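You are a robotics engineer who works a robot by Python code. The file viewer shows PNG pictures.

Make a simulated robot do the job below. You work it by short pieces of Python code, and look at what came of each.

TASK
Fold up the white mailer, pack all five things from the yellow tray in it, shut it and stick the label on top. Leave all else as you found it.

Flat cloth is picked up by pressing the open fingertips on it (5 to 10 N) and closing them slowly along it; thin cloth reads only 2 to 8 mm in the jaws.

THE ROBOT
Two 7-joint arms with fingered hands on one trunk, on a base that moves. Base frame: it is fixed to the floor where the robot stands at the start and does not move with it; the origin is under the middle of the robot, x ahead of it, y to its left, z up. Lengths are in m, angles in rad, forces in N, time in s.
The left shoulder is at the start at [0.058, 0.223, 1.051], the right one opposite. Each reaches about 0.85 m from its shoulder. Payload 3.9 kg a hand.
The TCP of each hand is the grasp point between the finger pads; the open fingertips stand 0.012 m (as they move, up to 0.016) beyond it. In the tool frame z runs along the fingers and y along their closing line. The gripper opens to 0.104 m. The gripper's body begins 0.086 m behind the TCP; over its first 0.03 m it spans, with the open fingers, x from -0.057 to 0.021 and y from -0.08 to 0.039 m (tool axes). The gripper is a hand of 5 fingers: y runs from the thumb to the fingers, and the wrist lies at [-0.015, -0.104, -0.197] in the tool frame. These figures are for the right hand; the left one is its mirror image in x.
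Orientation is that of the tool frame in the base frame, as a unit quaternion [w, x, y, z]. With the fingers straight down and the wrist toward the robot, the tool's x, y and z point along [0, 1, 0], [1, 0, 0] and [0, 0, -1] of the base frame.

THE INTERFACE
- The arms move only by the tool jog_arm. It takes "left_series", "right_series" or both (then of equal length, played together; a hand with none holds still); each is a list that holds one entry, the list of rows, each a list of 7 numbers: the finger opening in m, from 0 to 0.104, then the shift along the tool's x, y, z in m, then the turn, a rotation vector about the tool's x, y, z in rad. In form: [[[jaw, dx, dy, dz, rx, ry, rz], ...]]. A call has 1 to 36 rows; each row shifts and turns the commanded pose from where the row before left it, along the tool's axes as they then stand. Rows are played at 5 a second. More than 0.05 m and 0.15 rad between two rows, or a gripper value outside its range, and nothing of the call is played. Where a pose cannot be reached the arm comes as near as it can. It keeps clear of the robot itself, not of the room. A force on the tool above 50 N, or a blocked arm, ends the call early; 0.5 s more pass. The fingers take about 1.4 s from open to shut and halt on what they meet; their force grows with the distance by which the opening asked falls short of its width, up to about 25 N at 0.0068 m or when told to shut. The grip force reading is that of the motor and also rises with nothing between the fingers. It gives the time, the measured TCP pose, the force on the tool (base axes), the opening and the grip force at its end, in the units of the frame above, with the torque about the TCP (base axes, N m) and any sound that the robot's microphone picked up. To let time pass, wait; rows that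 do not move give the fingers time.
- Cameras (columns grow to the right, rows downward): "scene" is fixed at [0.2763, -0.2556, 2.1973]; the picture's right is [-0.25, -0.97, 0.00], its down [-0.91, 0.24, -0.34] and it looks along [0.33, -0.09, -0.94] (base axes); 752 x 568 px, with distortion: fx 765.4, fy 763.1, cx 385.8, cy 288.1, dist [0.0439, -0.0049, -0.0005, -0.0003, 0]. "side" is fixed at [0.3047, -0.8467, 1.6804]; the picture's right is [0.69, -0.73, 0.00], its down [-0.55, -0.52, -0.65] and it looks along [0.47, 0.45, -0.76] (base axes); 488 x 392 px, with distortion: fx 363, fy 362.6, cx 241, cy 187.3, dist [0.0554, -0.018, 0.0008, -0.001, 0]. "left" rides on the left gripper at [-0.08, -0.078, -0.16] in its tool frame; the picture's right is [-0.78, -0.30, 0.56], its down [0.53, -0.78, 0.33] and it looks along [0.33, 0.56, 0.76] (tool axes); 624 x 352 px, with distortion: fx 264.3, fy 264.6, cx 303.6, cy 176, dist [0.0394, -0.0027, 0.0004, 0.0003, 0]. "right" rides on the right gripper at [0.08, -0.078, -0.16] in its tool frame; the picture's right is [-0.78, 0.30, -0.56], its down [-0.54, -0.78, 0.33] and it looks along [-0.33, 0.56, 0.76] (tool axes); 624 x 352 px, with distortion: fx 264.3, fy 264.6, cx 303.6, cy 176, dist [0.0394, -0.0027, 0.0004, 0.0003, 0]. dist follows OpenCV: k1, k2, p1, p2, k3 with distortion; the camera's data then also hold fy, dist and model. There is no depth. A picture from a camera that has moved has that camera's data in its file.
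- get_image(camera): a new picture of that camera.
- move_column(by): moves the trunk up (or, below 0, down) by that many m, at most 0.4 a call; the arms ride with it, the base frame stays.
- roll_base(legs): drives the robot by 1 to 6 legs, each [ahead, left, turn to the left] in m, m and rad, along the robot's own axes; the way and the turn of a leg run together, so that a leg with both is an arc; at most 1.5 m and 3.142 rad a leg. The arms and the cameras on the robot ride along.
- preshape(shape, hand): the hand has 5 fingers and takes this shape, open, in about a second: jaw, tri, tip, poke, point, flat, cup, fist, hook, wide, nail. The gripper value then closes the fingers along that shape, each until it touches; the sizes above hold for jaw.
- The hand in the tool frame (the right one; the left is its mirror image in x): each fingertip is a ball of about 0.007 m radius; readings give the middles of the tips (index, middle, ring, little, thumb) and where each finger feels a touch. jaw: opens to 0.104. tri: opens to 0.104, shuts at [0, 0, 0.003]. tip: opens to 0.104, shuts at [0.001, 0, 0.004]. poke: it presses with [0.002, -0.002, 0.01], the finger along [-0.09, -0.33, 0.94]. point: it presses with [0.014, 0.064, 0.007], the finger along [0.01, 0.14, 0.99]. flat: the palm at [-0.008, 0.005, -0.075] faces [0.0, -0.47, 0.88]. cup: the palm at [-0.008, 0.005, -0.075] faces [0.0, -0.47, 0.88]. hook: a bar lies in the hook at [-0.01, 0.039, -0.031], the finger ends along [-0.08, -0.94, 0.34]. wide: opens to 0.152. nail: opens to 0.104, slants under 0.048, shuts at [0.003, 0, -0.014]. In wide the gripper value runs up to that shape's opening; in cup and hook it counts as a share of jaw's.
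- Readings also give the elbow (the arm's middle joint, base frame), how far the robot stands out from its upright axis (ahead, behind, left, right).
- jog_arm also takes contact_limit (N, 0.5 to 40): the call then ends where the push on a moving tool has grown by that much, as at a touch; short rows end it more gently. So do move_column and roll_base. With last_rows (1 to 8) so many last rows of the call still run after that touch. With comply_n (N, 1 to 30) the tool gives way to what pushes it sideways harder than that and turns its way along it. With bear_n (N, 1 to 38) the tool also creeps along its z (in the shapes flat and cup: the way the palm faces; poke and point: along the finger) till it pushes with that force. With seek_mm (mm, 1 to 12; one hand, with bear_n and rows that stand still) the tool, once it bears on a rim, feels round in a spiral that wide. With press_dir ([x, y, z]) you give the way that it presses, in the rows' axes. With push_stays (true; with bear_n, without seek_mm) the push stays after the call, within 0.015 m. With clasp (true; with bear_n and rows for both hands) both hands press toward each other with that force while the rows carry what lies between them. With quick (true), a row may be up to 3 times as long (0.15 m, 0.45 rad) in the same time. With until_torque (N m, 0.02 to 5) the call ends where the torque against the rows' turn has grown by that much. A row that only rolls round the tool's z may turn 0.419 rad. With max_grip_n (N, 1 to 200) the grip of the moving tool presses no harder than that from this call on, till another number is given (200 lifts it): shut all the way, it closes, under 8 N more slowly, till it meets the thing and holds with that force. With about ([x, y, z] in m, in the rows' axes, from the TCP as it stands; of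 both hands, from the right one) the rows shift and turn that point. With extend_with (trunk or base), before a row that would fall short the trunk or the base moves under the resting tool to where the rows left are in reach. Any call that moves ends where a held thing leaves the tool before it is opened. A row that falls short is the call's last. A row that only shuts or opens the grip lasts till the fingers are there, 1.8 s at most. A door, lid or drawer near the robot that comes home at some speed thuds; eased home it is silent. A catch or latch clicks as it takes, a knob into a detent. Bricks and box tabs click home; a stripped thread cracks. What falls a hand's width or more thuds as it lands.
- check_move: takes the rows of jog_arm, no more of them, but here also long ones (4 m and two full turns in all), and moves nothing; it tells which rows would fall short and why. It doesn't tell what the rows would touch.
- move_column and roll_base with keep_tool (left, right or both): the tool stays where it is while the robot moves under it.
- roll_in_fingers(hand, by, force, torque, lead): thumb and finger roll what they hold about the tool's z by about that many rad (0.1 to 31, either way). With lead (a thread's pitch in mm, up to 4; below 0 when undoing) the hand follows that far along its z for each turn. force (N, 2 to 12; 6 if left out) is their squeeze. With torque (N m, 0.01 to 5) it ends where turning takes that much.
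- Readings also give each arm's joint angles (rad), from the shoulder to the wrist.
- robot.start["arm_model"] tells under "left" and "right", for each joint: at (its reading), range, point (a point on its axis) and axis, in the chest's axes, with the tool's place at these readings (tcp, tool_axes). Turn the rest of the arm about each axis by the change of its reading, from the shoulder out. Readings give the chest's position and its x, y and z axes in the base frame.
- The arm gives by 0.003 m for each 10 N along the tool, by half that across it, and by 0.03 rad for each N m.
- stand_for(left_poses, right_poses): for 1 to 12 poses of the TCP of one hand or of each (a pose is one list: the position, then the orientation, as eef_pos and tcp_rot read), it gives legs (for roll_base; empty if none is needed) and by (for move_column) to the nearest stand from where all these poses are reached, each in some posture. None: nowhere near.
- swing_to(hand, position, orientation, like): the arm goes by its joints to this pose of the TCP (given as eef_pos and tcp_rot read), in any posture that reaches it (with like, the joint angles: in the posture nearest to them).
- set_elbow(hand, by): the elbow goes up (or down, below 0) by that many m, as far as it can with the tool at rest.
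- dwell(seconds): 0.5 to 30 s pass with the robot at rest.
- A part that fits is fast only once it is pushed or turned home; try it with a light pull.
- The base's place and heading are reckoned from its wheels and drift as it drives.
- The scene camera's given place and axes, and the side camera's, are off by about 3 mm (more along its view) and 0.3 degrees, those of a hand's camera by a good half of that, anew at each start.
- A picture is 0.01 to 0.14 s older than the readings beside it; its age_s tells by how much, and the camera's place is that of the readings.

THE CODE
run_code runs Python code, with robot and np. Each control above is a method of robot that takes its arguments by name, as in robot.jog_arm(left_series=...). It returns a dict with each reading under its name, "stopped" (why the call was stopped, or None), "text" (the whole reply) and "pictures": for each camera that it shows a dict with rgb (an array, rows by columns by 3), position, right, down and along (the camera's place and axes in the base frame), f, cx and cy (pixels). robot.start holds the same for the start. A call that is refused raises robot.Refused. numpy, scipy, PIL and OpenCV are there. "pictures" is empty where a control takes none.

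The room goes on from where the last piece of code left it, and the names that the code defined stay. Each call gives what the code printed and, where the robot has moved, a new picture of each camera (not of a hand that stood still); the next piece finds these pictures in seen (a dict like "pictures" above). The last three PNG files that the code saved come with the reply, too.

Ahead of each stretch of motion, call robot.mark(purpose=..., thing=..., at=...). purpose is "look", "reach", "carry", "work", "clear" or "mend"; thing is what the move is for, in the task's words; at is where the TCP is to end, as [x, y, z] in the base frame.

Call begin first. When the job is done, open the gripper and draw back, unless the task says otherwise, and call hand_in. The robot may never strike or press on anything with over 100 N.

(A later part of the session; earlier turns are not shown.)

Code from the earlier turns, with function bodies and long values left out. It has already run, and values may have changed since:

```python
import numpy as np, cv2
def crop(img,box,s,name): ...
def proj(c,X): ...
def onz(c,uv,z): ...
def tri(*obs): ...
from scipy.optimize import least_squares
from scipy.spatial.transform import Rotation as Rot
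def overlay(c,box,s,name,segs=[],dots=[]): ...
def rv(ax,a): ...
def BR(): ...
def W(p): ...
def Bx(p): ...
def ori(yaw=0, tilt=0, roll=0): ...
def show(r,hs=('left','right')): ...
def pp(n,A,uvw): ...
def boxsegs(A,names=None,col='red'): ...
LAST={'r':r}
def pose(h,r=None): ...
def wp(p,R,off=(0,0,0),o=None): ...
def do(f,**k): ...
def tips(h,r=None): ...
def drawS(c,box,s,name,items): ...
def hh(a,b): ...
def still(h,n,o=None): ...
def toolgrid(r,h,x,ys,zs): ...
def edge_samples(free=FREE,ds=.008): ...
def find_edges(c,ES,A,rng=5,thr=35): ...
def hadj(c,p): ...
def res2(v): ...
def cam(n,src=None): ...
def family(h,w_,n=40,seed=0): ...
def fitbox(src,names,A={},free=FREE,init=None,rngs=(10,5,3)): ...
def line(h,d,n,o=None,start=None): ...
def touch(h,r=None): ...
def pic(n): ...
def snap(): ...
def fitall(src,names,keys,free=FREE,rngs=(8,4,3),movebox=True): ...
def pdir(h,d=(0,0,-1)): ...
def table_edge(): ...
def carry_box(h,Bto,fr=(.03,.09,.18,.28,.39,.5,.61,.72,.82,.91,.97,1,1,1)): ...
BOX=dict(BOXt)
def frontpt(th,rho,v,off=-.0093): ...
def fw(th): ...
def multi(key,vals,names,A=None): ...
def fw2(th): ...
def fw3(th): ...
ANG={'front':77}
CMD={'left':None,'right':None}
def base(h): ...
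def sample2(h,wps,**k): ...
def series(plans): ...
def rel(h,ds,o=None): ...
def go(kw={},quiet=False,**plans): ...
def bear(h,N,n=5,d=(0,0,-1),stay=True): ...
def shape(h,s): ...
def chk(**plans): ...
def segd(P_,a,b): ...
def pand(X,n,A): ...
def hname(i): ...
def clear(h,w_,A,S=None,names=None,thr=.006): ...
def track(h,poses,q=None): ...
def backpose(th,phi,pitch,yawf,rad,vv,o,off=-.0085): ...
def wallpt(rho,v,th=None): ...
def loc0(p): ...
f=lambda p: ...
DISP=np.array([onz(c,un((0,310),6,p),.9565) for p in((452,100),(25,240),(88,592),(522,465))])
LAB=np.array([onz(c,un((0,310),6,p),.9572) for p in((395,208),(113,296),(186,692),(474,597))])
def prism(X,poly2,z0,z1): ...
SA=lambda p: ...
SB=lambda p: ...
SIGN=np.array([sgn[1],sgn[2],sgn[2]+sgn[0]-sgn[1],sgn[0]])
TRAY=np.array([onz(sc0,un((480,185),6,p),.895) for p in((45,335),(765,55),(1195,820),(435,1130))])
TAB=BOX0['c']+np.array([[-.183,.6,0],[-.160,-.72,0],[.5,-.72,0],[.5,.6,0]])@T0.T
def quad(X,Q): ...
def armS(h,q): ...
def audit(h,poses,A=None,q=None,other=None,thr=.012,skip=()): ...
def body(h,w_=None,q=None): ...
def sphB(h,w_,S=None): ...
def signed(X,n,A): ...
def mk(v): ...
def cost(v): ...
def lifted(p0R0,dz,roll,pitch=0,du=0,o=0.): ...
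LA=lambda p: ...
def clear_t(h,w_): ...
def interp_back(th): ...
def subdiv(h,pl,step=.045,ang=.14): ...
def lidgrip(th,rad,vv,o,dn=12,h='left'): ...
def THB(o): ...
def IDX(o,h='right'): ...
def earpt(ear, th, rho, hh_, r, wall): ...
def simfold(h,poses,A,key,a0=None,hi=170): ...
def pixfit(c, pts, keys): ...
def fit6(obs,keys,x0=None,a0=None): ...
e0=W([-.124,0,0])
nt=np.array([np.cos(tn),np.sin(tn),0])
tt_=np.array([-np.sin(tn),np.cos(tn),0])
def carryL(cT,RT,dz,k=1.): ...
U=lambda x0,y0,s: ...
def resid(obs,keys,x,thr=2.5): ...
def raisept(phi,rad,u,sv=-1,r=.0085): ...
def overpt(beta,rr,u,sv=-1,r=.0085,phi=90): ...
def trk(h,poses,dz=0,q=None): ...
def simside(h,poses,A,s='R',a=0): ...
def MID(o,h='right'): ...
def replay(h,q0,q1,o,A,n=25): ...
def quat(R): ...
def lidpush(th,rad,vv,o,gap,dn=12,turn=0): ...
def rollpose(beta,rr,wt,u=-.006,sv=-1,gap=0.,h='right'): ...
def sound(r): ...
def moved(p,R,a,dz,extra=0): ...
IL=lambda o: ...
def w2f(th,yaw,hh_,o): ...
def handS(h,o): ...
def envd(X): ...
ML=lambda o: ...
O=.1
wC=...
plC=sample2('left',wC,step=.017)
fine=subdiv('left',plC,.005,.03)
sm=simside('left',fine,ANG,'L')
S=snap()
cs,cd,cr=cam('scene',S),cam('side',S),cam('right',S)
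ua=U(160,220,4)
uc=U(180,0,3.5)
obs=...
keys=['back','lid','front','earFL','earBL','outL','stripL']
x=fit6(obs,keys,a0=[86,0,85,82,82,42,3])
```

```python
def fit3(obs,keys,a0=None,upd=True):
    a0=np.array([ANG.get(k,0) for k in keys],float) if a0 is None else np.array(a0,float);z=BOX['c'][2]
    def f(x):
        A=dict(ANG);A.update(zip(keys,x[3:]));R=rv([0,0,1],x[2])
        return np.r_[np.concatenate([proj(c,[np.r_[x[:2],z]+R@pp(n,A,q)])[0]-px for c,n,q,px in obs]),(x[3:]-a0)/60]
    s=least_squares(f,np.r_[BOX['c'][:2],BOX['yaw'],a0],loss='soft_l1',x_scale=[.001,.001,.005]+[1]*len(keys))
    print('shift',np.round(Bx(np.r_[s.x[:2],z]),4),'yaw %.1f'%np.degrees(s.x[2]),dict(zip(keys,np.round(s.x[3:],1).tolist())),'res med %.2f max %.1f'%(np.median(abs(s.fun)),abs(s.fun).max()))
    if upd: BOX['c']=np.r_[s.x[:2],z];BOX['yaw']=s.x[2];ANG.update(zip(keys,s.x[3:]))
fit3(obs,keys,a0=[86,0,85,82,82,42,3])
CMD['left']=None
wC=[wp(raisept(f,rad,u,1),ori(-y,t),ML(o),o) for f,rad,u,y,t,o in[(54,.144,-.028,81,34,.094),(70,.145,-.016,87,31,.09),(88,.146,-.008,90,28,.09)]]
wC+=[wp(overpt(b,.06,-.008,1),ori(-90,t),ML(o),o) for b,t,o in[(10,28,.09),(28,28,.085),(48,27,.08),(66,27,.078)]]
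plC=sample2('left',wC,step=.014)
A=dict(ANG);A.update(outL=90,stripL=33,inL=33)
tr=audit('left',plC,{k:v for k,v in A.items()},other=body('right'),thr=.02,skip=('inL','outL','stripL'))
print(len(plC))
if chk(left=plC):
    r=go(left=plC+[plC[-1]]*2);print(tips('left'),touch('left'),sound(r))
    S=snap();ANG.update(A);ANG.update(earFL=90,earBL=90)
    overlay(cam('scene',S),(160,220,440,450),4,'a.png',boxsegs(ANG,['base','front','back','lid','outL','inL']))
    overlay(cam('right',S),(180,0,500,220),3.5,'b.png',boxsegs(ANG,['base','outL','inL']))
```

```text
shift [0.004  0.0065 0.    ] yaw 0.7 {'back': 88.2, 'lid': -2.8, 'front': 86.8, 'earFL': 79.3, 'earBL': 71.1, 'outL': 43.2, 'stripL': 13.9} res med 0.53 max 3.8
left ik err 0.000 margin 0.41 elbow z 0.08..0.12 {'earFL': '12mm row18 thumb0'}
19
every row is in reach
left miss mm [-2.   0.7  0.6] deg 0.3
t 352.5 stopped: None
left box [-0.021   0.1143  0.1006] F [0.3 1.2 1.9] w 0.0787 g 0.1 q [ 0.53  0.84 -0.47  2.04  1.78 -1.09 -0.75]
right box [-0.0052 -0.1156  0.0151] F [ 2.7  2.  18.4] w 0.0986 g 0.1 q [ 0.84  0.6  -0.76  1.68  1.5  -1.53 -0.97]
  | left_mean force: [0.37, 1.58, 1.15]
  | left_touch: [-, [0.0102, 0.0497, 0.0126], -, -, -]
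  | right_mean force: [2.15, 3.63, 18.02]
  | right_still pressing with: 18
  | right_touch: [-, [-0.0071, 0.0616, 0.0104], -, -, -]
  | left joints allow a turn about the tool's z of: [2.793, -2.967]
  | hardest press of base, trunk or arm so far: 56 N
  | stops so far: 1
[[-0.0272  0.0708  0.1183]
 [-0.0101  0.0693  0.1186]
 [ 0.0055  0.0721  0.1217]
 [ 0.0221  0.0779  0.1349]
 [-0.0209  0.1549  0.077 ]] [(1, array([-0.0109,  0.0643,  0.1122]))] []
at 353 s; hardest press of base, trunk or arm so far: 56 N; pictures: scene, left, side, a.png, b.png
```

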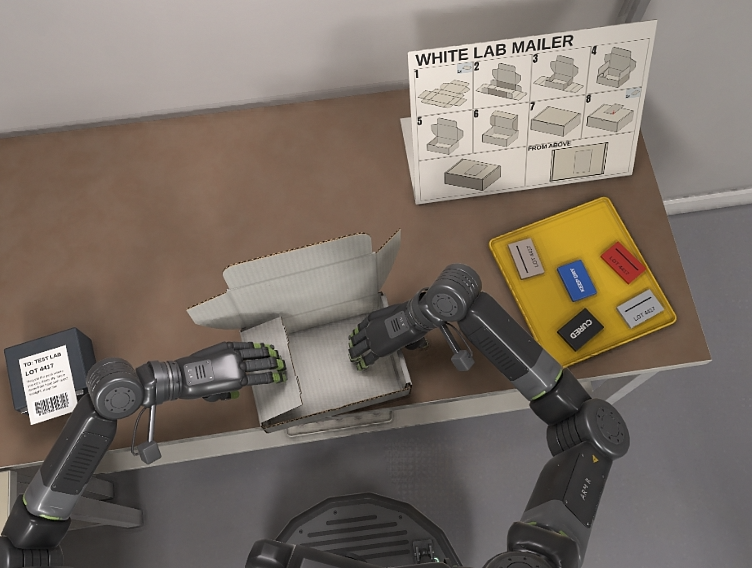

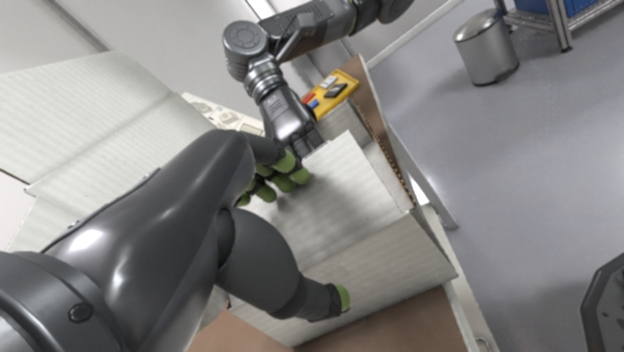

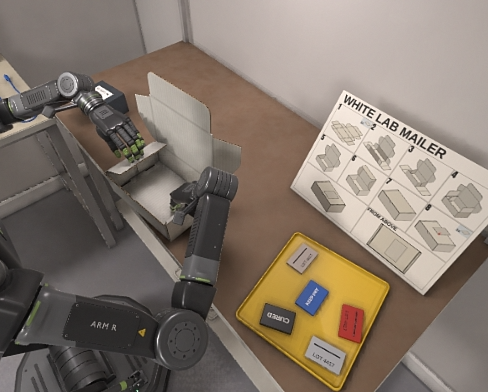

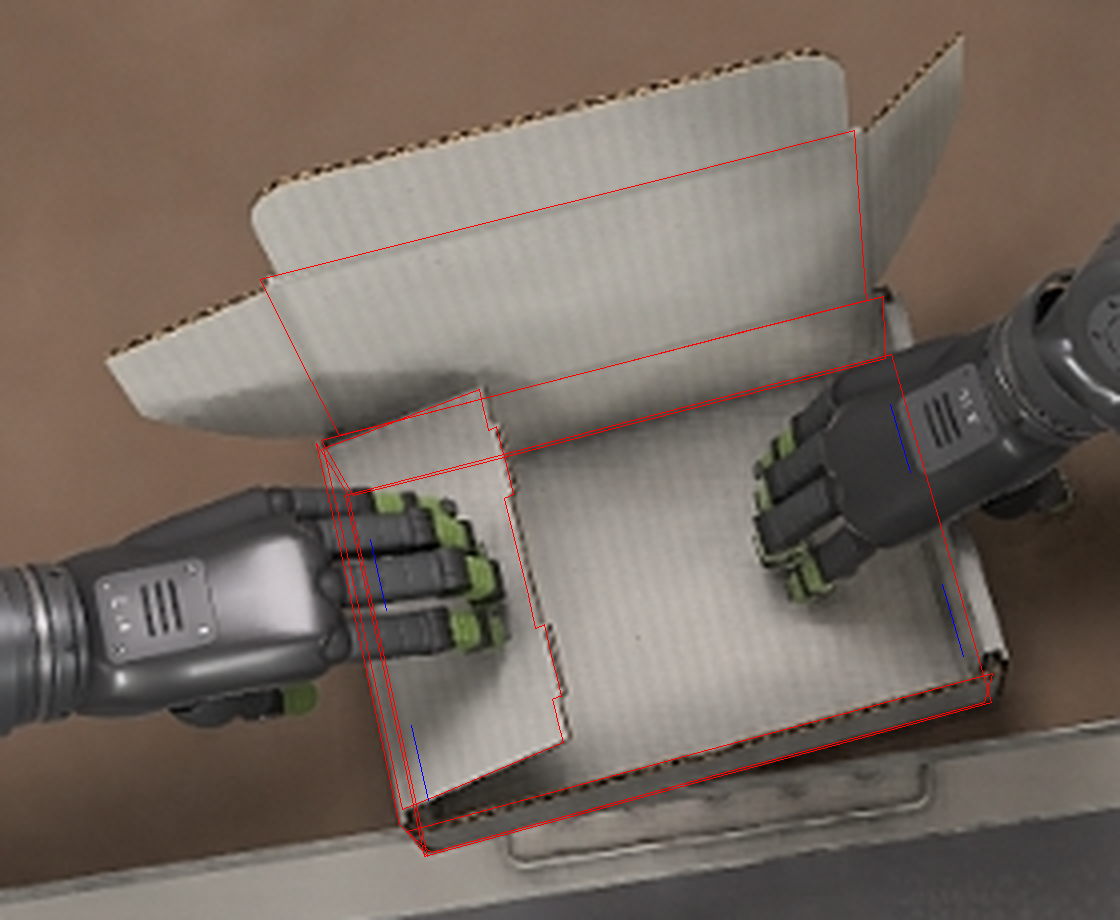

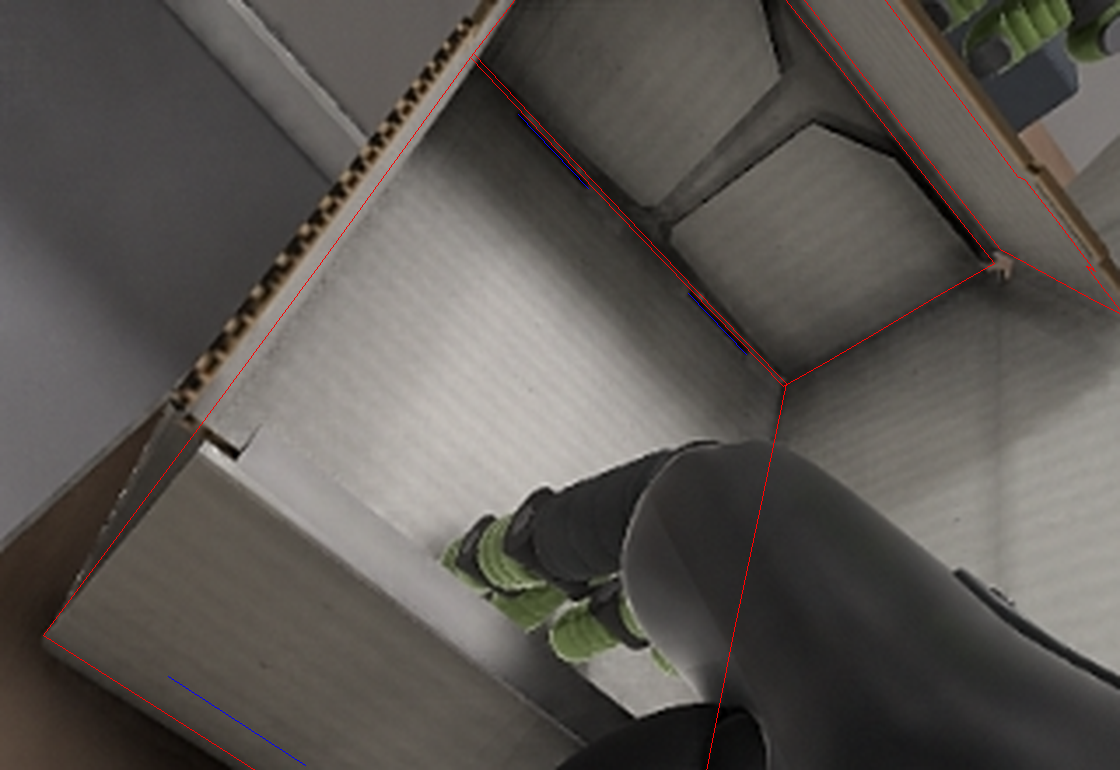

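```python
BOX['c']=W([0,-.002,0]);CMD['left']=None
wE=[]
for b,rr,wt,gap in[(78,.058,.064,.012),(92,.057,.054,.003),(110,.056,.047,0),(130,.055,.04,0),(148,.055,.034,0),(160,.054,.032,0)]:
    w_,t=rollpose(b,rr,wt,u=-.006,sv=1,gap=gap,h='left');wE.append(w_);A=dict(ANG);A.update(stripL=b/2,inL=b/2)
    print(b,'o %.3f tilt %.0f'%(w_[2],t),clear('left',w_,A,thr=.006))
plE=sample2('left',wE,step=.009,ang=.06)
tr=audit('left',plE,None,other=body('right'),thr=.02);print(len(plE))
if chk(left=plE):
    robot.mark(purpose='work',thing='left inner wall of the white mailer',at=plE[-1][0].tolist())
    r=go(dict(max_grip_n=20),left=plE+[plE[-1]]*1);print(tips('left'),touch('left'),sound(r))
```

```text
78 o 0.076 tilt 28 ['inL:m0 0']
92 o 0.069 tilt 28 ['outL:thumb0 3', 'inL:m0 -0']
110 o 0.060 tilt 22 ['earFL:thumb0 3', 'outL:thumb0 0', 'inL:m0 -0']
130 o 0.050 tilt 14 ['earFL:thumb0 3', 'outL:thumb0 0', 'inL:m0 0']
148 o 0.038 tilt 8 ['earFL:thumb0 3', 'outL:thumb0 0', 'inL:m0 -0']
160 o 0.028 tilt 4 ['earFL:thumb0 3', 'outL:thumb0 0', 'inL:m0 -0']
left ik err 0.000 margin 0.48 elbow z 0.11..0.16 {}
13
every row is in reach
left miss mm [ 1.7 -1.6  1.1] deg 0.3
t 355.9 stopped: None
left box [-0.0153  0.1125  0.0367] F [-0.  -1.8  1.5] w 0.035 g 6.4 q [ 0.73  0.75 -0.74  2.01  1.41 -1.3  -0.5 ]
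right box [-0.0054 -0.1169  0.0145] F [ 1.5 -1.5 18.5] w 0.0981 g 0.1 q [ 0.84  0.61 -0.76  1.68  1.5  -1.53 -0.97]
  | left_touch: [[-0.0061, 0.0213, 0.0061], [0.01, 0.0215, 0.0065], -, -, [-0.0015, -0.0123, 0.003]]
  | right_still pressing with: 18
  | right_touch: [-, [-0.0081, 0.0608, 0.0117], -, -, -]
  | left joints allow a turn about the tool's z of: [2.967, -1.745]
  | hardest press of base, trunk or arm so far: 56 N
  | stops so far: 1
[[-0.0217  0.0865  0.0345]
 [-0.0044  0.0837  0.0339]
 [ 0.0117  0.0847  0.039 ]
 [ 0.0264  0.0891  0.0522]
 [-0.0154  0.1312  0.0327]] [(0, array([-0.0214,  0.0908,  0.0321])), (1, array([-0.0053,  0.0906,  0.0318])), (4, array([-0.0168,  0.1246,  0.0328]))] []
at 356 s; hardest press of base, trunk or arm so far: 56 N; pictures: scene, right, left, side
```

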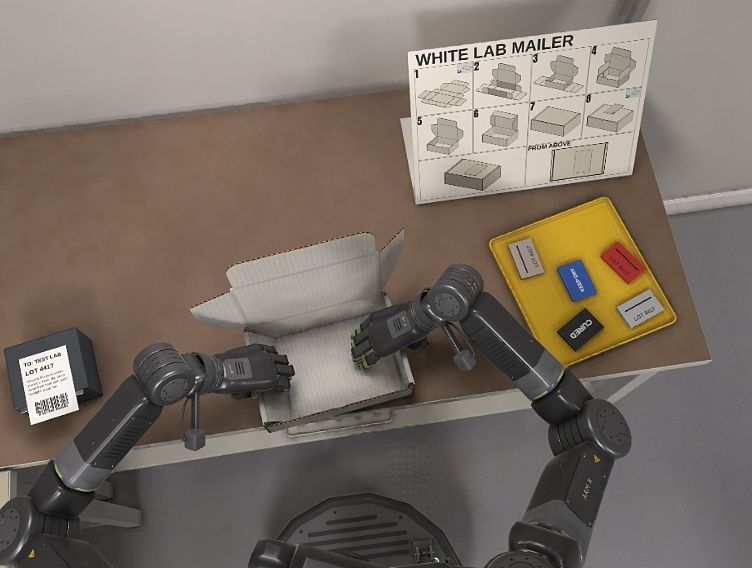

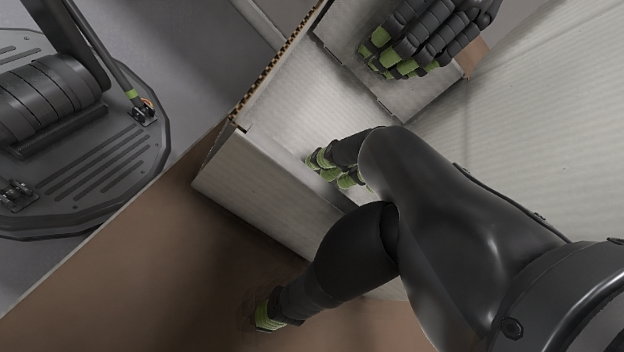

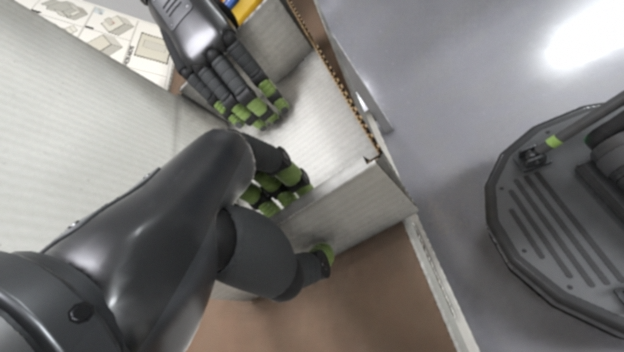

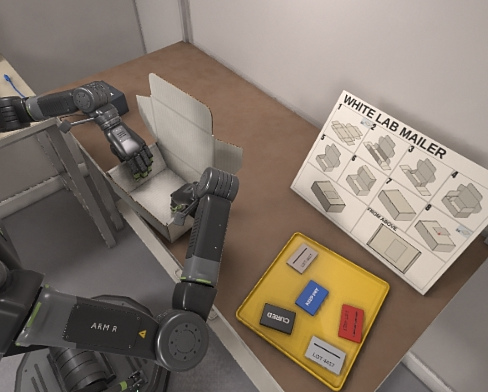

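```python
import inspect
S=snap()
for n in S: print(n,S[n]['rgb'].shape)
show(LAST['r'])
print(tips('left'));print(touch('left'))
c=S['scene'];uv=proj(c,W([0,0,0])[None]);print(uv)
crop(c['rgb'],(230,200,530,480),3,'a.png')
crop(S['left']['rgb'],(0,0,624,352),1.6,'b.png')
crop(S['right']['rgb'],(0,0,624,352),1.6,'c.png')
```

```text
scene (568, 752, 3)
side (392, 488, 3)
right (352, 624, 3)
left (352, 624, 3)
t 355.9 stopped: None
left box [-0.0153  0.1125  0.0367] F [-0.  -1.8  1.5] w 0.035 g 6.4 q [ 0.73  0.75 -0.74  2.01  1.41 -1.3  -0.5 ]
right box [-0.0054 -0.1169  0.0145] F [ 1.5 -1.5 18.5] w 0.0981 g 0.1 q [ 0.84  0.61 -0.76  1.68  1.5  -1.53 -0.97]
  | left_touch: [[-0.0061, 0.0213, 0.0061], [0.01, 0.0215, 0.0065], -, -, [-0.0015, -0.0123, 0.003]]
  | right_still pressing with: 18
  | right_touch: [-, [-0.0081, 0.0608, 0.0117], -, -, -]
  | left joints allow a turn about the tool's z of: [2.967, -1.745]
  | hardest press of base, trunk or arm so far: 56 N
  | stops so far: 1
[[-0.0217  0.0865  0.0345]
 [-0.0044  0.0837  0.0339]
 [ 0.0117  0.0847  0.039 ]
 [ 0.0264  0.0891  0.0522]
 [-0.0154  0.1312  0.0327]]
[(0, array([-0.0214,  0.0908,  0.0321])), (1, array([-0.0053,  0.0906,  0.0318])), (4, array([-0.0168,  0.1246,  0.0328]))]
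[[333.1412 368.1501]]
at 356 s; hardest press of base, trunk or arm so far: 56 N; pictures: a.png, b.png, c.png
```

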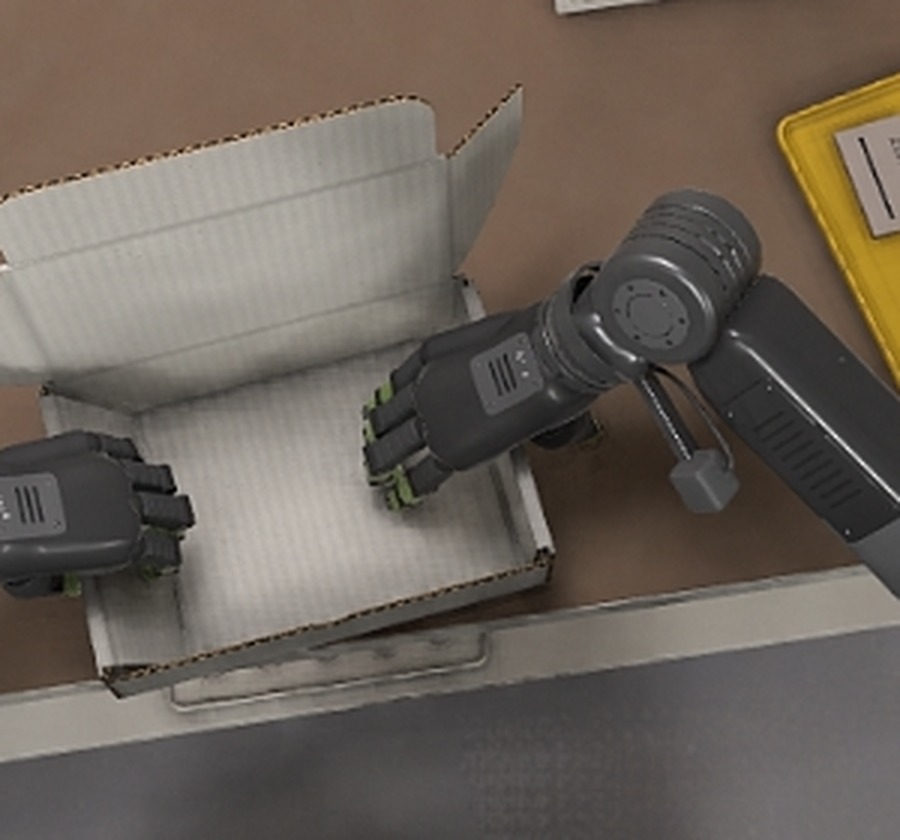

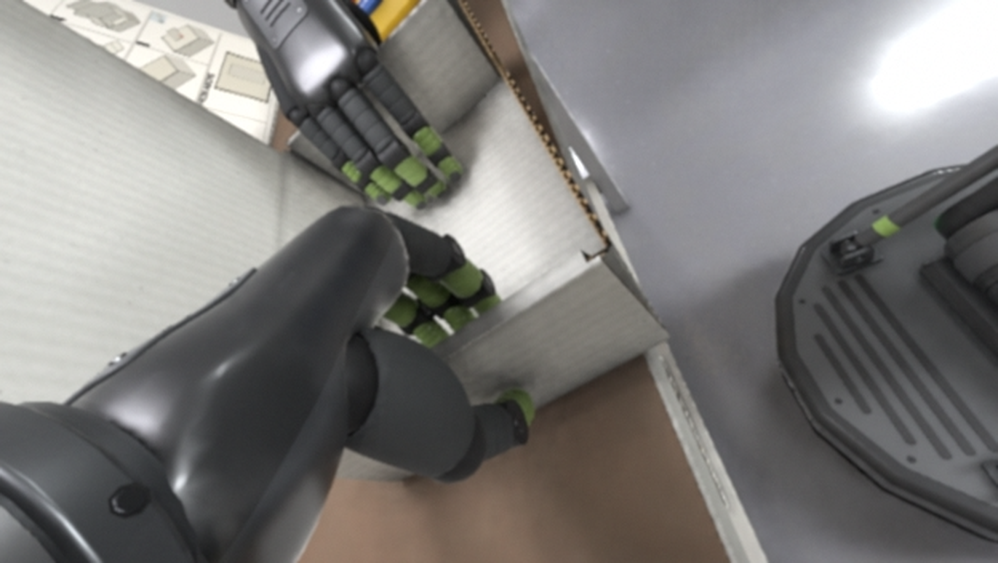

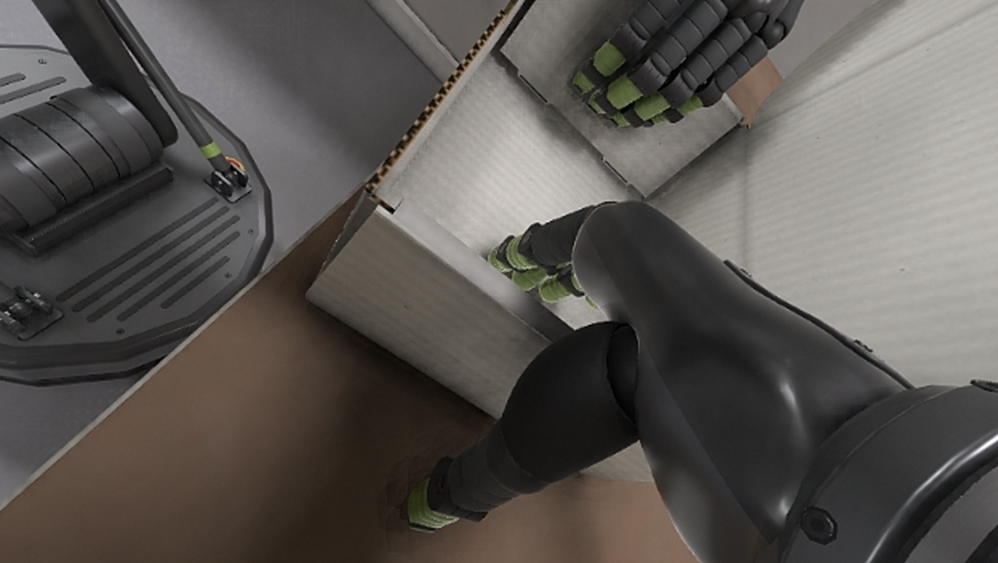

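```python
th=tips('left')[4].copy()
p,R=pose('left');Rb=BR().T@R
print(np.degrees(Rot.from_matrix(Rb@ori(-90,0).T).as_rotvec()))
seq=[(.020,.029,6),(.014,.024,9),(.008,.019,13),(.003,.014,16),(0,.011,17),(0,.011,17),(0,.011,17)]
L=[wp(th+[0,0,0],ori(-90,t),THB(oa),oc) for oc,oa,t in seq]
print([np.round(Bx(x[0]),4) for x in L])
if chk(left=L):
    robot.mark(purpose='work',thing='left side wall of the mailer',at=list(map(float,L[-1][0])))
    r=go({'max_grip_n':25},left=L);print(sound(r));print(tips('left'));print(touch('left'))
```

```text
[-4.1282 -0.0884 -0.0396]
[array([-0.0154,  0.11  ,  0.037 ]), array([-0.0154,  0.1127,  0.0377]), array([-0.0154,  0.1155,  0.0384]), array([-0.0154,  0.1183,  0.0385]), array([-0.0154,  0.1198,  0.0383]), array([-0.0154,  0.1198,  0.0383]), array([-0.0154,  0.1198,  0.0383])]
every row is in reach
left miss mm [ 3.  -2.6 -1.1] deg 0.4
t 357.8 stopped: None
left box [-0.0124  0.1172  0.0372] F [-1.1 -1.2 -0.9] w 0.0234 g 21.4 q [ 0.57  0.81 -0.61  1.98  1.59 -1.13 -0.72]
right box [-0.0056 -0.1192  0.0147] F [ 0.6 -3.8 19. ] w 0.0989 g 0.0 q [ 0.84  0.61 -0.76  1.68  1.5  -1.53 -0.97]
  | left_mean force: [-1.48, -1.15, 0.03]
  | left_touch: [[-0.005, 0.0159, 0.0038], [0.0109, 0.0156, 0.004], [0.0269, 0.0156, -0.0002], [0.0423, 0.0148, -0.0112], [-0.0009, -0.007, 0.0032]]
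  | right_mean force: [1.02, -3.3, 18.04]
  | right_still pressing with: 18
  | right_touch: [-, [-0.0061, 0.0616, 0.0108], -, -, -]
  | left joints allow a turn about the tool's z of: [2.793, -1.92]
  | hardest press of base, trunk or arm so far: 56 N
  | stops so far: 1
[]
[[-0.0186  0.0968  0.0388]
 [-0.0009  0.0957  0.0397]
 [ 0.0147  0.0973  0.0428]
 [ 0.0308  0.1016  0.0549]
 [-0.0129  0.128   0.0323]]
[(0, array([-0.0174,  0.1009,  0.0381])), (1, array([-0.0015,  0.1011,  0.0379])), (2, array([0.0145, 0.1022, 0.0419])), (3, array([0.0299, 0.1061, 0.0523])), (4, array([-0.0132,  0.123 ,  0.0321]))]
at 358 s; hardest press of base, trunk or arm so far: 56 N; pictures: scene, left, side
```

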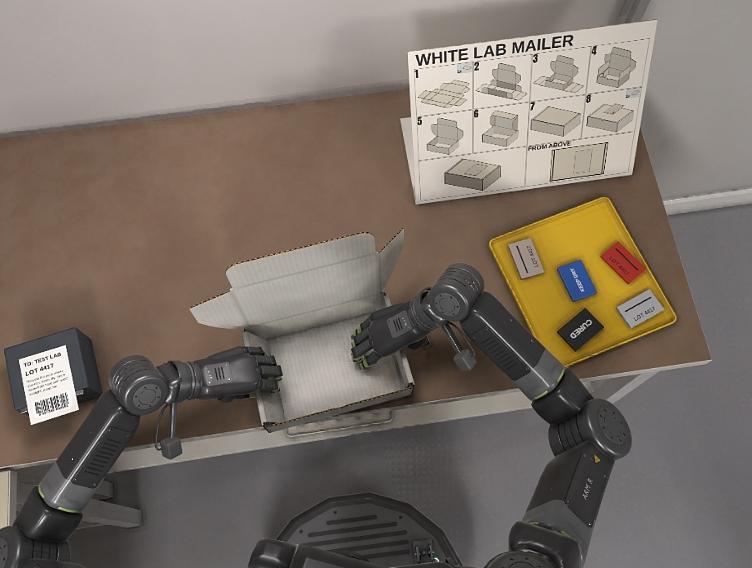

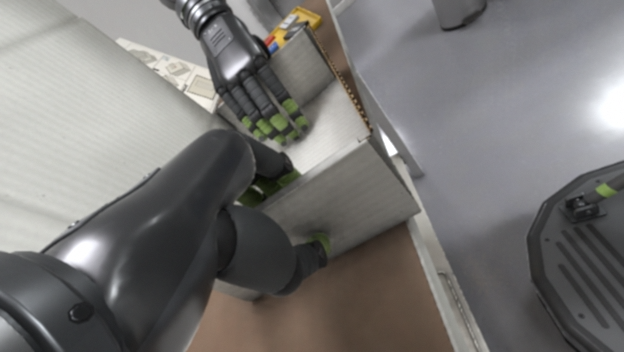

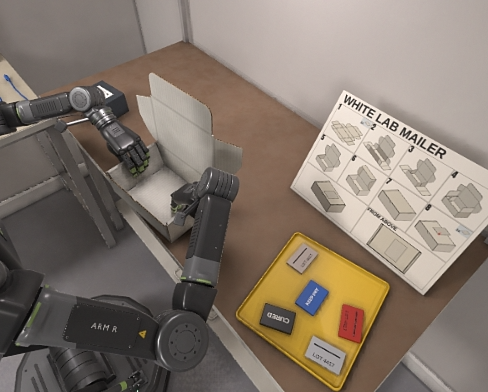

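```python
L=[wp([-.013,.116,.038],ori(-90,14),o=.024),wp([-.013,.114,.039],ori(-90,8),o=.027),wp([-.013,.113,.039],ori(-90,2),o=.027),wp([-.013,.113,.039],ori(-90,-2),o=.027),
   wp([-.013,.113,.039],ori(-90,-2),o=0.),wp([-.013,.1135,.0392],ori(-90,0),o=0.),wp([-.013,.115,.0398],ori(-90,4),o=0.),wp([-.013,.1165,.0404],ori(-90,8),o=0.),wp([-.013,.118,.041],ori(-90,11),o=0.),wp([-.013,.1185,.041],ori(-90,12),o=0.),wp([-.013,.1185,.041],ori(-90,12),o=0.)]
if chk(left=L):
    robot.mark(purpose='work',thing='left side wall of the mailer',at=list(map(float,L[-1][0])))
    r=go({'max_grip_n':25},left=L);print(sound(r));print(tips('left'));print(touch('left'))
```

```text
every row is in reach
left miss mm [-1.4  2.9 -2.4] deg 0.6
t 361.2 stopped: None
left box [-0.0144  0.1214  0.0386] F [-1.   5.6 -4.9] w 0.0125 g 24.8 q [ 0.64  0.81 -0.66  2.    1.54 -1.2  -0.64]
right box [-0.0055 -0.1188  0.0146] F [ 0.9 -4.4 19. ] w 0.0982 g 0.1 q [ 0.84  0.61 -0.76  1.68  1.5  -1.54 -0.97]
  | left_touch: [[-0.0053, 0.0077, 0.0021], [0.0102, 0.0073, 0.0014], [0.0266, 0.0079, -0.0025], [0.0424, 0.0102, -0.0131], [-0.0019, -0.0028, 0.002]]
  | right_still pressing with: 18
  | right_touch: [-, [-0.007, 0.061, 0.0113], -, -, -]
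  | left joints allow a turn about the tool's z of: [2.967, -1.92]
  | hardest press of base, trunk or arm so far: 56 N
  | stops so far: 1
[]
[[-0.0192  0.1088  0.038 ]
 [-0.0037  0.1077  0.0382]
 [ 0.0126  0.1077  0.0422]
 [ 0.0276  0.109   0.0531]
 [-0.0155  0.1281  0.0365]]
[(0, array([-0.0198,  0.1135,  0.0381])), (1, array([-0.0043,  0.1139,  0.0386])), (2, array([0.0122, 0.114 , 0.0425])), (3, array([0.028 , 0.1138, 0.0533])), (4, array([-0.0163,  0.1238,  0.0361]))]
at 361 s; hardest press of base, trunk or arm so far: 56 N; pictures: scene, left, side
```

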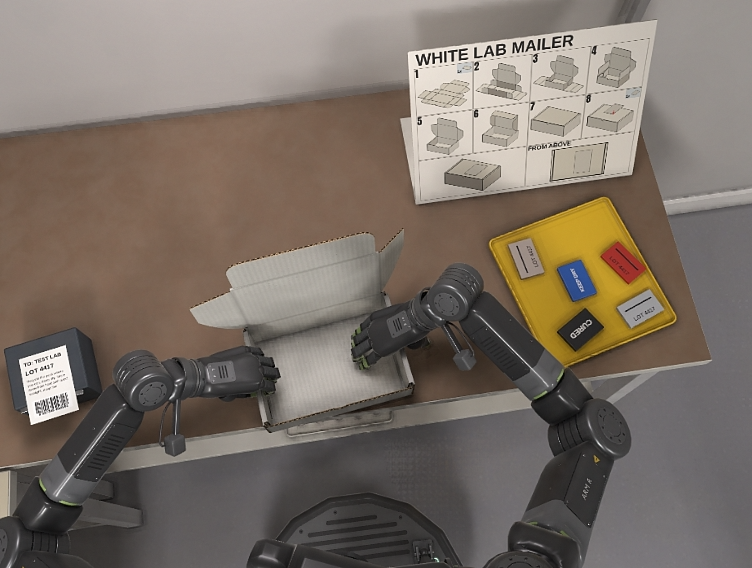

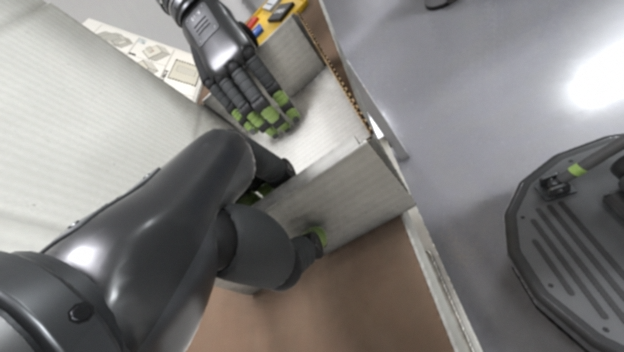

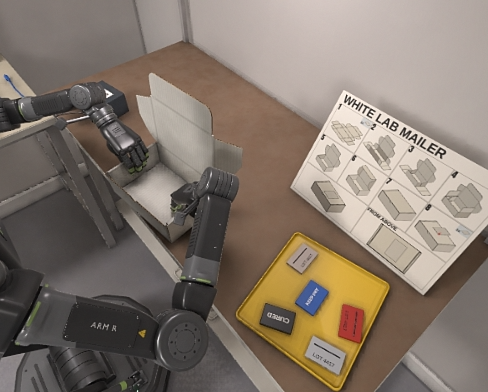

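```python
L=[wp([-.014,v,w],ori(-90,t),o=0.) for v,w,t in [(.120,.0395,10),(.1215,.038,6),(.122,.037,2),(.1225,.0365,-1),(.1225,.0365,-2)]]
robot.mark(purpose='work',thing='left side wall of the mailer',at=list(map(float,L[-1][0])))
r=go({'max_grip_n':25},left=L);print(sound(r));print(touch('left'))
if not sound(r):
    r=do('jog_arm',left_series=[still('left',10,0.)],max_grip_n=14,bear_n=20,press_dir=pdir('left',(0,0,-1)));CMD['left']=None
    show(r);print(sound(r));print(touch('left'))
```

```text
left miss mm [-1.8 -1.2  0.4] deg 0.2
t 362.7 stopped: None
left box [-0.0158  0.1213  0.0369] F [ 1.  -2.5  3. ] w 0.0119 g 24.1 q [ 0.8   0.74 -0.78  2.01  1.38 -1.39 -0.45]
right box [-0.0054 -0.1187  0.0156] F [-0.2 -6.2 20.5] w 0.0988 g 0.1 q [ 0.84  0.61 -0.76  1.68  1.5  -1.54 -0.97]
  | left_touch: [[-0.0056, 0.0074, 0.0036], [0.0108, 0.0085, 0.0019], [0.0272, 0.0079, -0.0014], -, [-0.0007, -0.0005, 0.0016]]
  | right_still pressing with: 18
  | right_touch: [-, [-0.0082, 0.063, 0.0111], -, -, -]
  | left joints allow a turn about the tool's z of: [2.967, -1.571]
  | hardest press of base, trunk or arm so far: 56 N
  | stops so far: 1
[]
[(0, array([-0.0214,  0.1141,  0.0331])), (1, array([-0.005 ,  0.1129,  0.0347])), (2, array([0.0114, 0.1133, 0.0381])), (4, array([-0.0165,  0.1219,  0.0353]))]
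t 365.2 stopped: None
left box [-0.0153  0.1219  0.0297] F [ 0.2 -0.5 14.6] w 0.0113 g 14.1 q [ 0.78  0.74 -0.79  2.    1.36 -1.36 -0.47]
right box [-0.0059 -0.1181  0.0141] F [ 1.1 -4.1 17.6] w 0.0988 g 0.0 q [ 0.84  0.61 -0.76  1.68  1.5  -1.53 -0.97]
  | left_mean force: [-0.26, 0.18, 14.19]
  | left_touch: [[-0.0058, 0.0088, 0.0038], [0.0108, 0.0085, 0.0026], [0.0284, 0.007, 0.0003], [0.0417, 0.0067, -0.0127], [-0.001, -0.0017, 0.0012]]
  | right_mean force: [1.15, -3.65, 17.45]
  | right_still pressing with: 18
  | right_touch: [-, [-0.008, 0.0622, 0.0106], -, -, -]
  | left joints allow a turn about the tool's z of: [2.967, -1.571]
  | heard: click, click
  | hardest press of base, trunk or arm so far: 56 N
  | stops so far: 1
['heard: click, click']
[(0, array([-0.0211,  0.1132,  0.0256])), (1, array([-0.0045,  0.1135,  0.0269])), (2, array([0.0131, 0.1148, 0.0293])), (3, array([0.0263, 0.1147, 0.0424])), (4, array([-0.0163,  0.1236,  0.0285]))]
at 365 s; hardest press of base, trunk or arm so far: 56 N; pictures: scene, left, side
```

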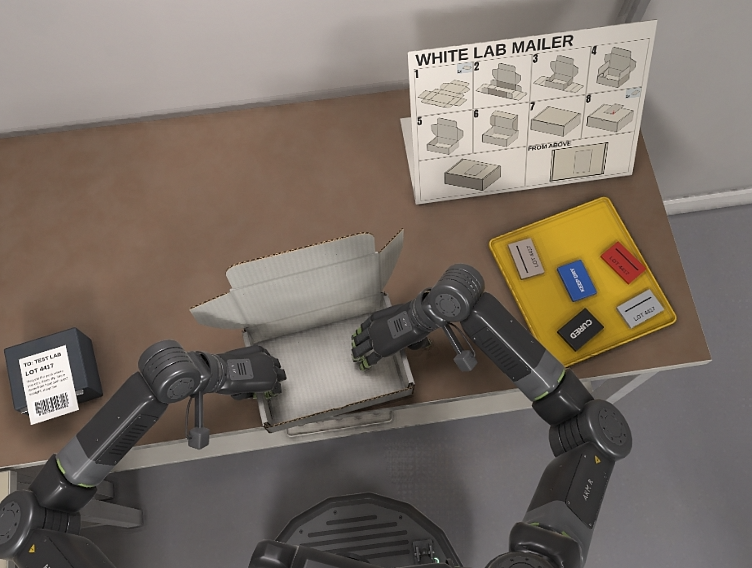

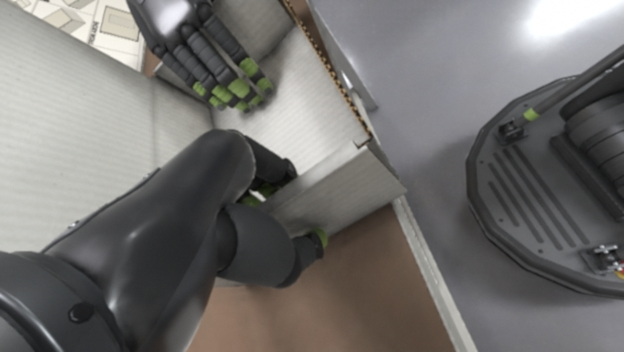

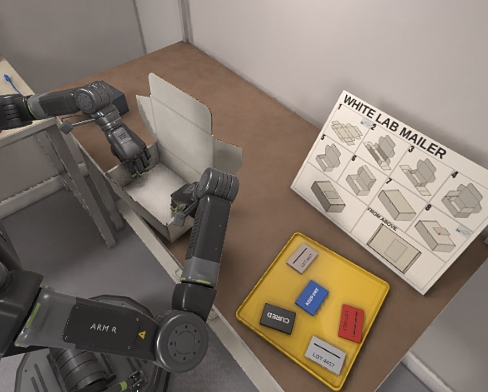

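```python
S=snap()
def avg(name,n=6):
    cs=[pic(name) for _ in range(n)];c=dict(cs[0]);c['rgb']=np.mean([x['rgb'].astype(float) for x in cs],0).round().astype(np.uint8);return c
SA={'scene':avg('scene'),'side':avg('side')}
crop(SA['scene']['rgb'],(480,190,690,380),5,'a.png')
crop(SA['side']['rgb'],(230,225,400,392),6,'b.png')
crop(SA['scene']['rgb'],(400,10,670,210),4,'c.png')
print(TRAY,SIGN,LAB,DISP)
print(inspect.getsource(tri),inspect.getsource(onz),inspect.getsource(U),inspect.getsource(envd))
```

```text
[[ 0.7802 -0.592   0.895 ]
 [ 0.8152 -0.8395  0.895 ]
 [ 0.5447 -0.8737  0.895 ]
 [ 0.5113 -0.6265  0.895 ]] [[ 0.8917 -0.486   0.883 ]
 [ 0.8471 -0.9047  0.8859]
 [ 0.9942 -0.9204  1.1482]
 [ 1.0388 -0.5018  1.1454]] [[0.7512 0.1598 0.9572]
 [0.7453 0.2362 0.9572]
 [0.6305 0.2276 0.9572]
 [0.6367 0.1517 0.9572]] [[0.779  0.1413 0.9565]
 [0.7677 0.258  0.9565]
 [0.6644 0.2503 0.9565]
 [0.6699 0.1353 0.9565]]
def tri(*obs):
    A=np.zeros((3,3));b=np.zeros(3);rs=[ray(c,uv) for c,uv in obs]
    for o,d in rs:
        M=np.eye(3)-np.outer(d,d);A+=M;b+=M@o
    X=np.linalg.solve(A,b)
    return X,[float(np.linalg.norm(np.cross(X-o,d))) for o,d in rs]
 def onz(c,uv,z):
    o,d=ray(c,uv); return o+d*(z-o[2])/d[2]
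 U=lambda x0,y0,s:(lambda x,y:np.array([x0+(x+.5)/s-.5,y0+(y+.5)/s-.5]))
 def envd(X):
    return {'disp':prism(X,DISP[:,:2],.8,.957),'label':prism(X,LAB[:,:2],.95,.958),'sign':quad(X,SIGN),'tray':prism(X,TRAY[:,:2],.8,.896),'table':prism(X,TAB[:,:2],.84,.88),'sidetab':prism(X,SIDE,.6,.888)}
at 365 s; hardest press of base, trunk or arm so far: 56 N; pictures: a.png, b.png, c.png
```

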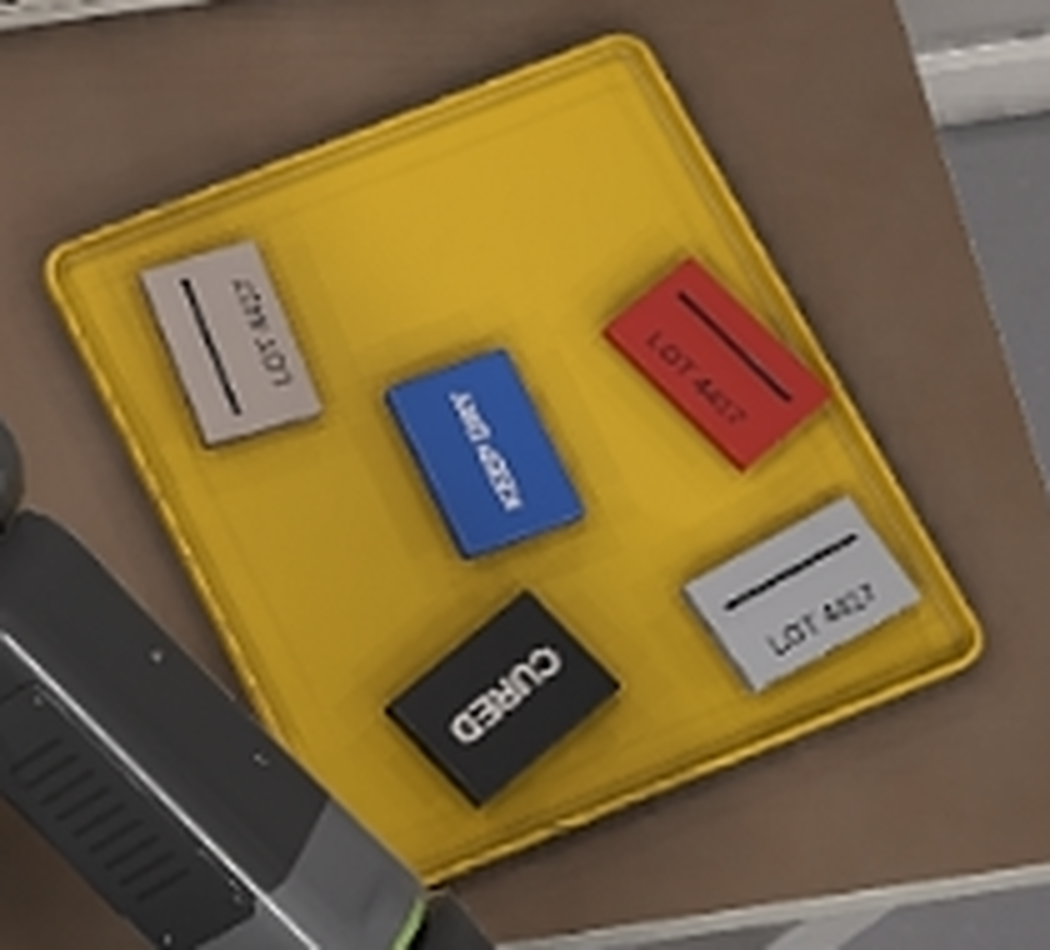

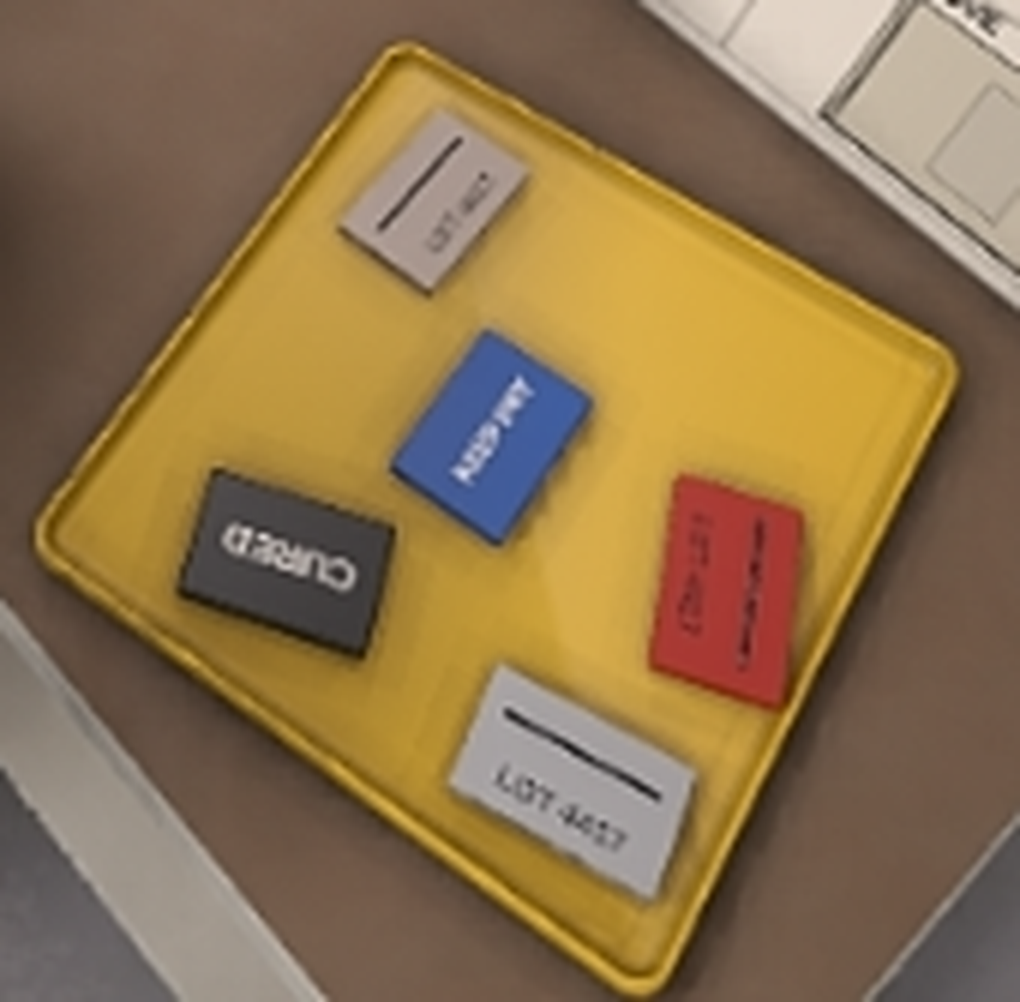

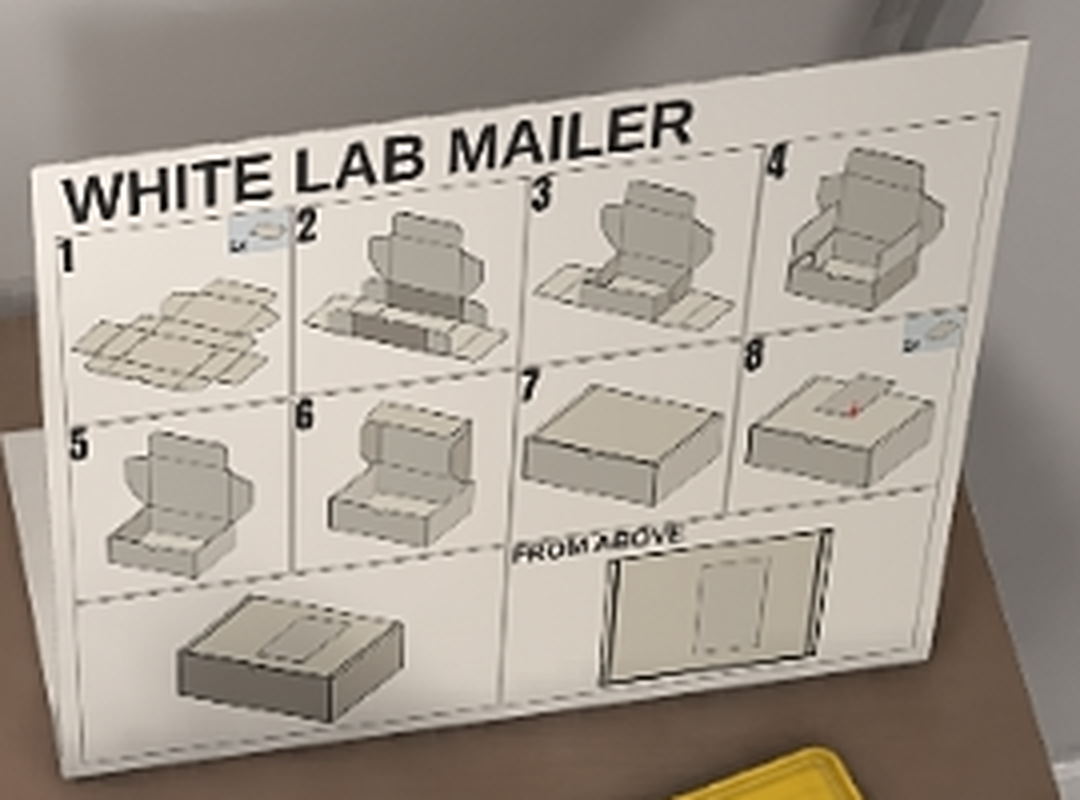

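```python
ua=U(480,190,5);ub=U(230,225,6)
obs={'beige':[((139,271),(441,108)),((251,241),(531,168)),((321,412),(428,289)),((205,445),(340,224))],
'blue':[((386,388),(487,328)),((505,348),(595,398)),((582,513),(497,539)),((463,556),(391,462))],
'red':[((604,331),(678,475)),((691,257),(806,510)),((832,398),(783,711)),((743,471),(649,665))],
'black':[((386,708),(214,467)),((526,591),(398,523)),((622,686),(365,650)),((480,806),(180,590))],
'grey':[((684,586),(500,662)),((846,495),(697,770)),((921,598),(655,899)),((756,690),(449,780))]}
IT={}
for k,v in obs.items():
    X=[tri((SA['scene'],ua(*a)),(SA['side'],ub(*b))) for a,b in v]
    z=np.mean([x[0][2] for x in X]);Q=np.array([x[0] for x in X])
    print(k,'z',np.round(Q[:,2],4),'res',np.round([x[1][0] for x in X],4))
    Q=np.array([(onz(SA['scene'],ua(*a),z)+onz(SA['side'],ub(*b),z))/2 for a,b in v])
    e1=(Q[1]-Q[0]+Q[2]-Q[3])/2;e2=(Q[3]-Q[0]+Q[2]-Q[1])/2
    if np.linalg.norm(e1)>np.linalg.norm(e2): e1,e2=e2,e1
    IT[k]=dict(c=Q.mean(0),Q=Q,s=np.linalg.norm(e1),l=np.linalg.norm(e2),hs=np.degrees(np.arctan2(e1[1],e1[0])),hl=np.degrees(np.arctan2(e2[1],e2[0])))
    print('   ',np.round(Q.mean(0),4),'short %.4f long %.4f heading short %.1f long %.1f'%(IT[k]['s'],IT[k]['l'],IT[k]['hs'],IT[k]['hl']))
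for a,b in [((50,262),(405,45)),((625,38),(957,365)),((980,645),(650,995))]:
    print(tri((SA['scene'],ua(*a)),(SA['side'],ub(*b))))
print(TAB,e0,nt,tt_)
```

```text
beige z [0.8809 0.8812 0.8812 0.8783] res [0.0017 0.0024 0.0017 0.002 ]
    [ 0.7362 -0.6442  0.8804] short 0.0445 long 0.0729 heading short -87.8 long -177.8
blue z [0.8798 0.8814 0.8798 0.8781] res [0.0017 0.0021 0.0013 0.0019]
    [ 0.6712 -0.721   0.8798] short 0.0473 long 0.0698 heading short -84.6 long -175.6
red z [0.877  0.8787 0.8736 0.8741] res [0.002  0.0026 0.0021 0.0017]
    [ 0.6835 -0.8174  0.8759] short 0.0464 long 0.0735 heading short -64.5 long -155.5
black z [0.88   0.8812 0.8828 0.8781] res [0.0017 0.0025 0.0016 0.0017]
    [ 0.5796 -0.6955  0.8805] short 0.0479 long 0.0698 heading short -154.8 long -64.7
grey z [0.8784 0.877  0.8758 0.8787] res [0.0018 0.0016 0.0017 0.0015]
    [ 0.5907 -0.814   0.8775] short 0.0454 long 0.0723 heading short -165.9 long -75.7
(array([ 0.7845, -0.5902,  0.8815]), [0.003004018834208527, 0.00300401883420829])
(array([ 0.8216, -0.8342,  0.8712]), [0.0027701696633927594, 0.0027701696633930964])
(array([ 0.5554, -0.87  ,  0.8724]), [0.00041656291816430206, 0.0004165629181642088])
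[[ 0.6041  0.4109  0.8809]
 [ 0.4661 -0.9021  0.8809]
 [ 1.1212 -0.9825  0.8809]
 [ 1.282   0.3277  0.8809]] [ 0.5382 -0.2211  0.8799] [ 0.9945 -0.1048  0.    ] [0.1048 0.9945 0.    ]
at 365 s; hardest press of base, trunk or arm so far: 56 N; pictures: none, as the robot has not moved
```

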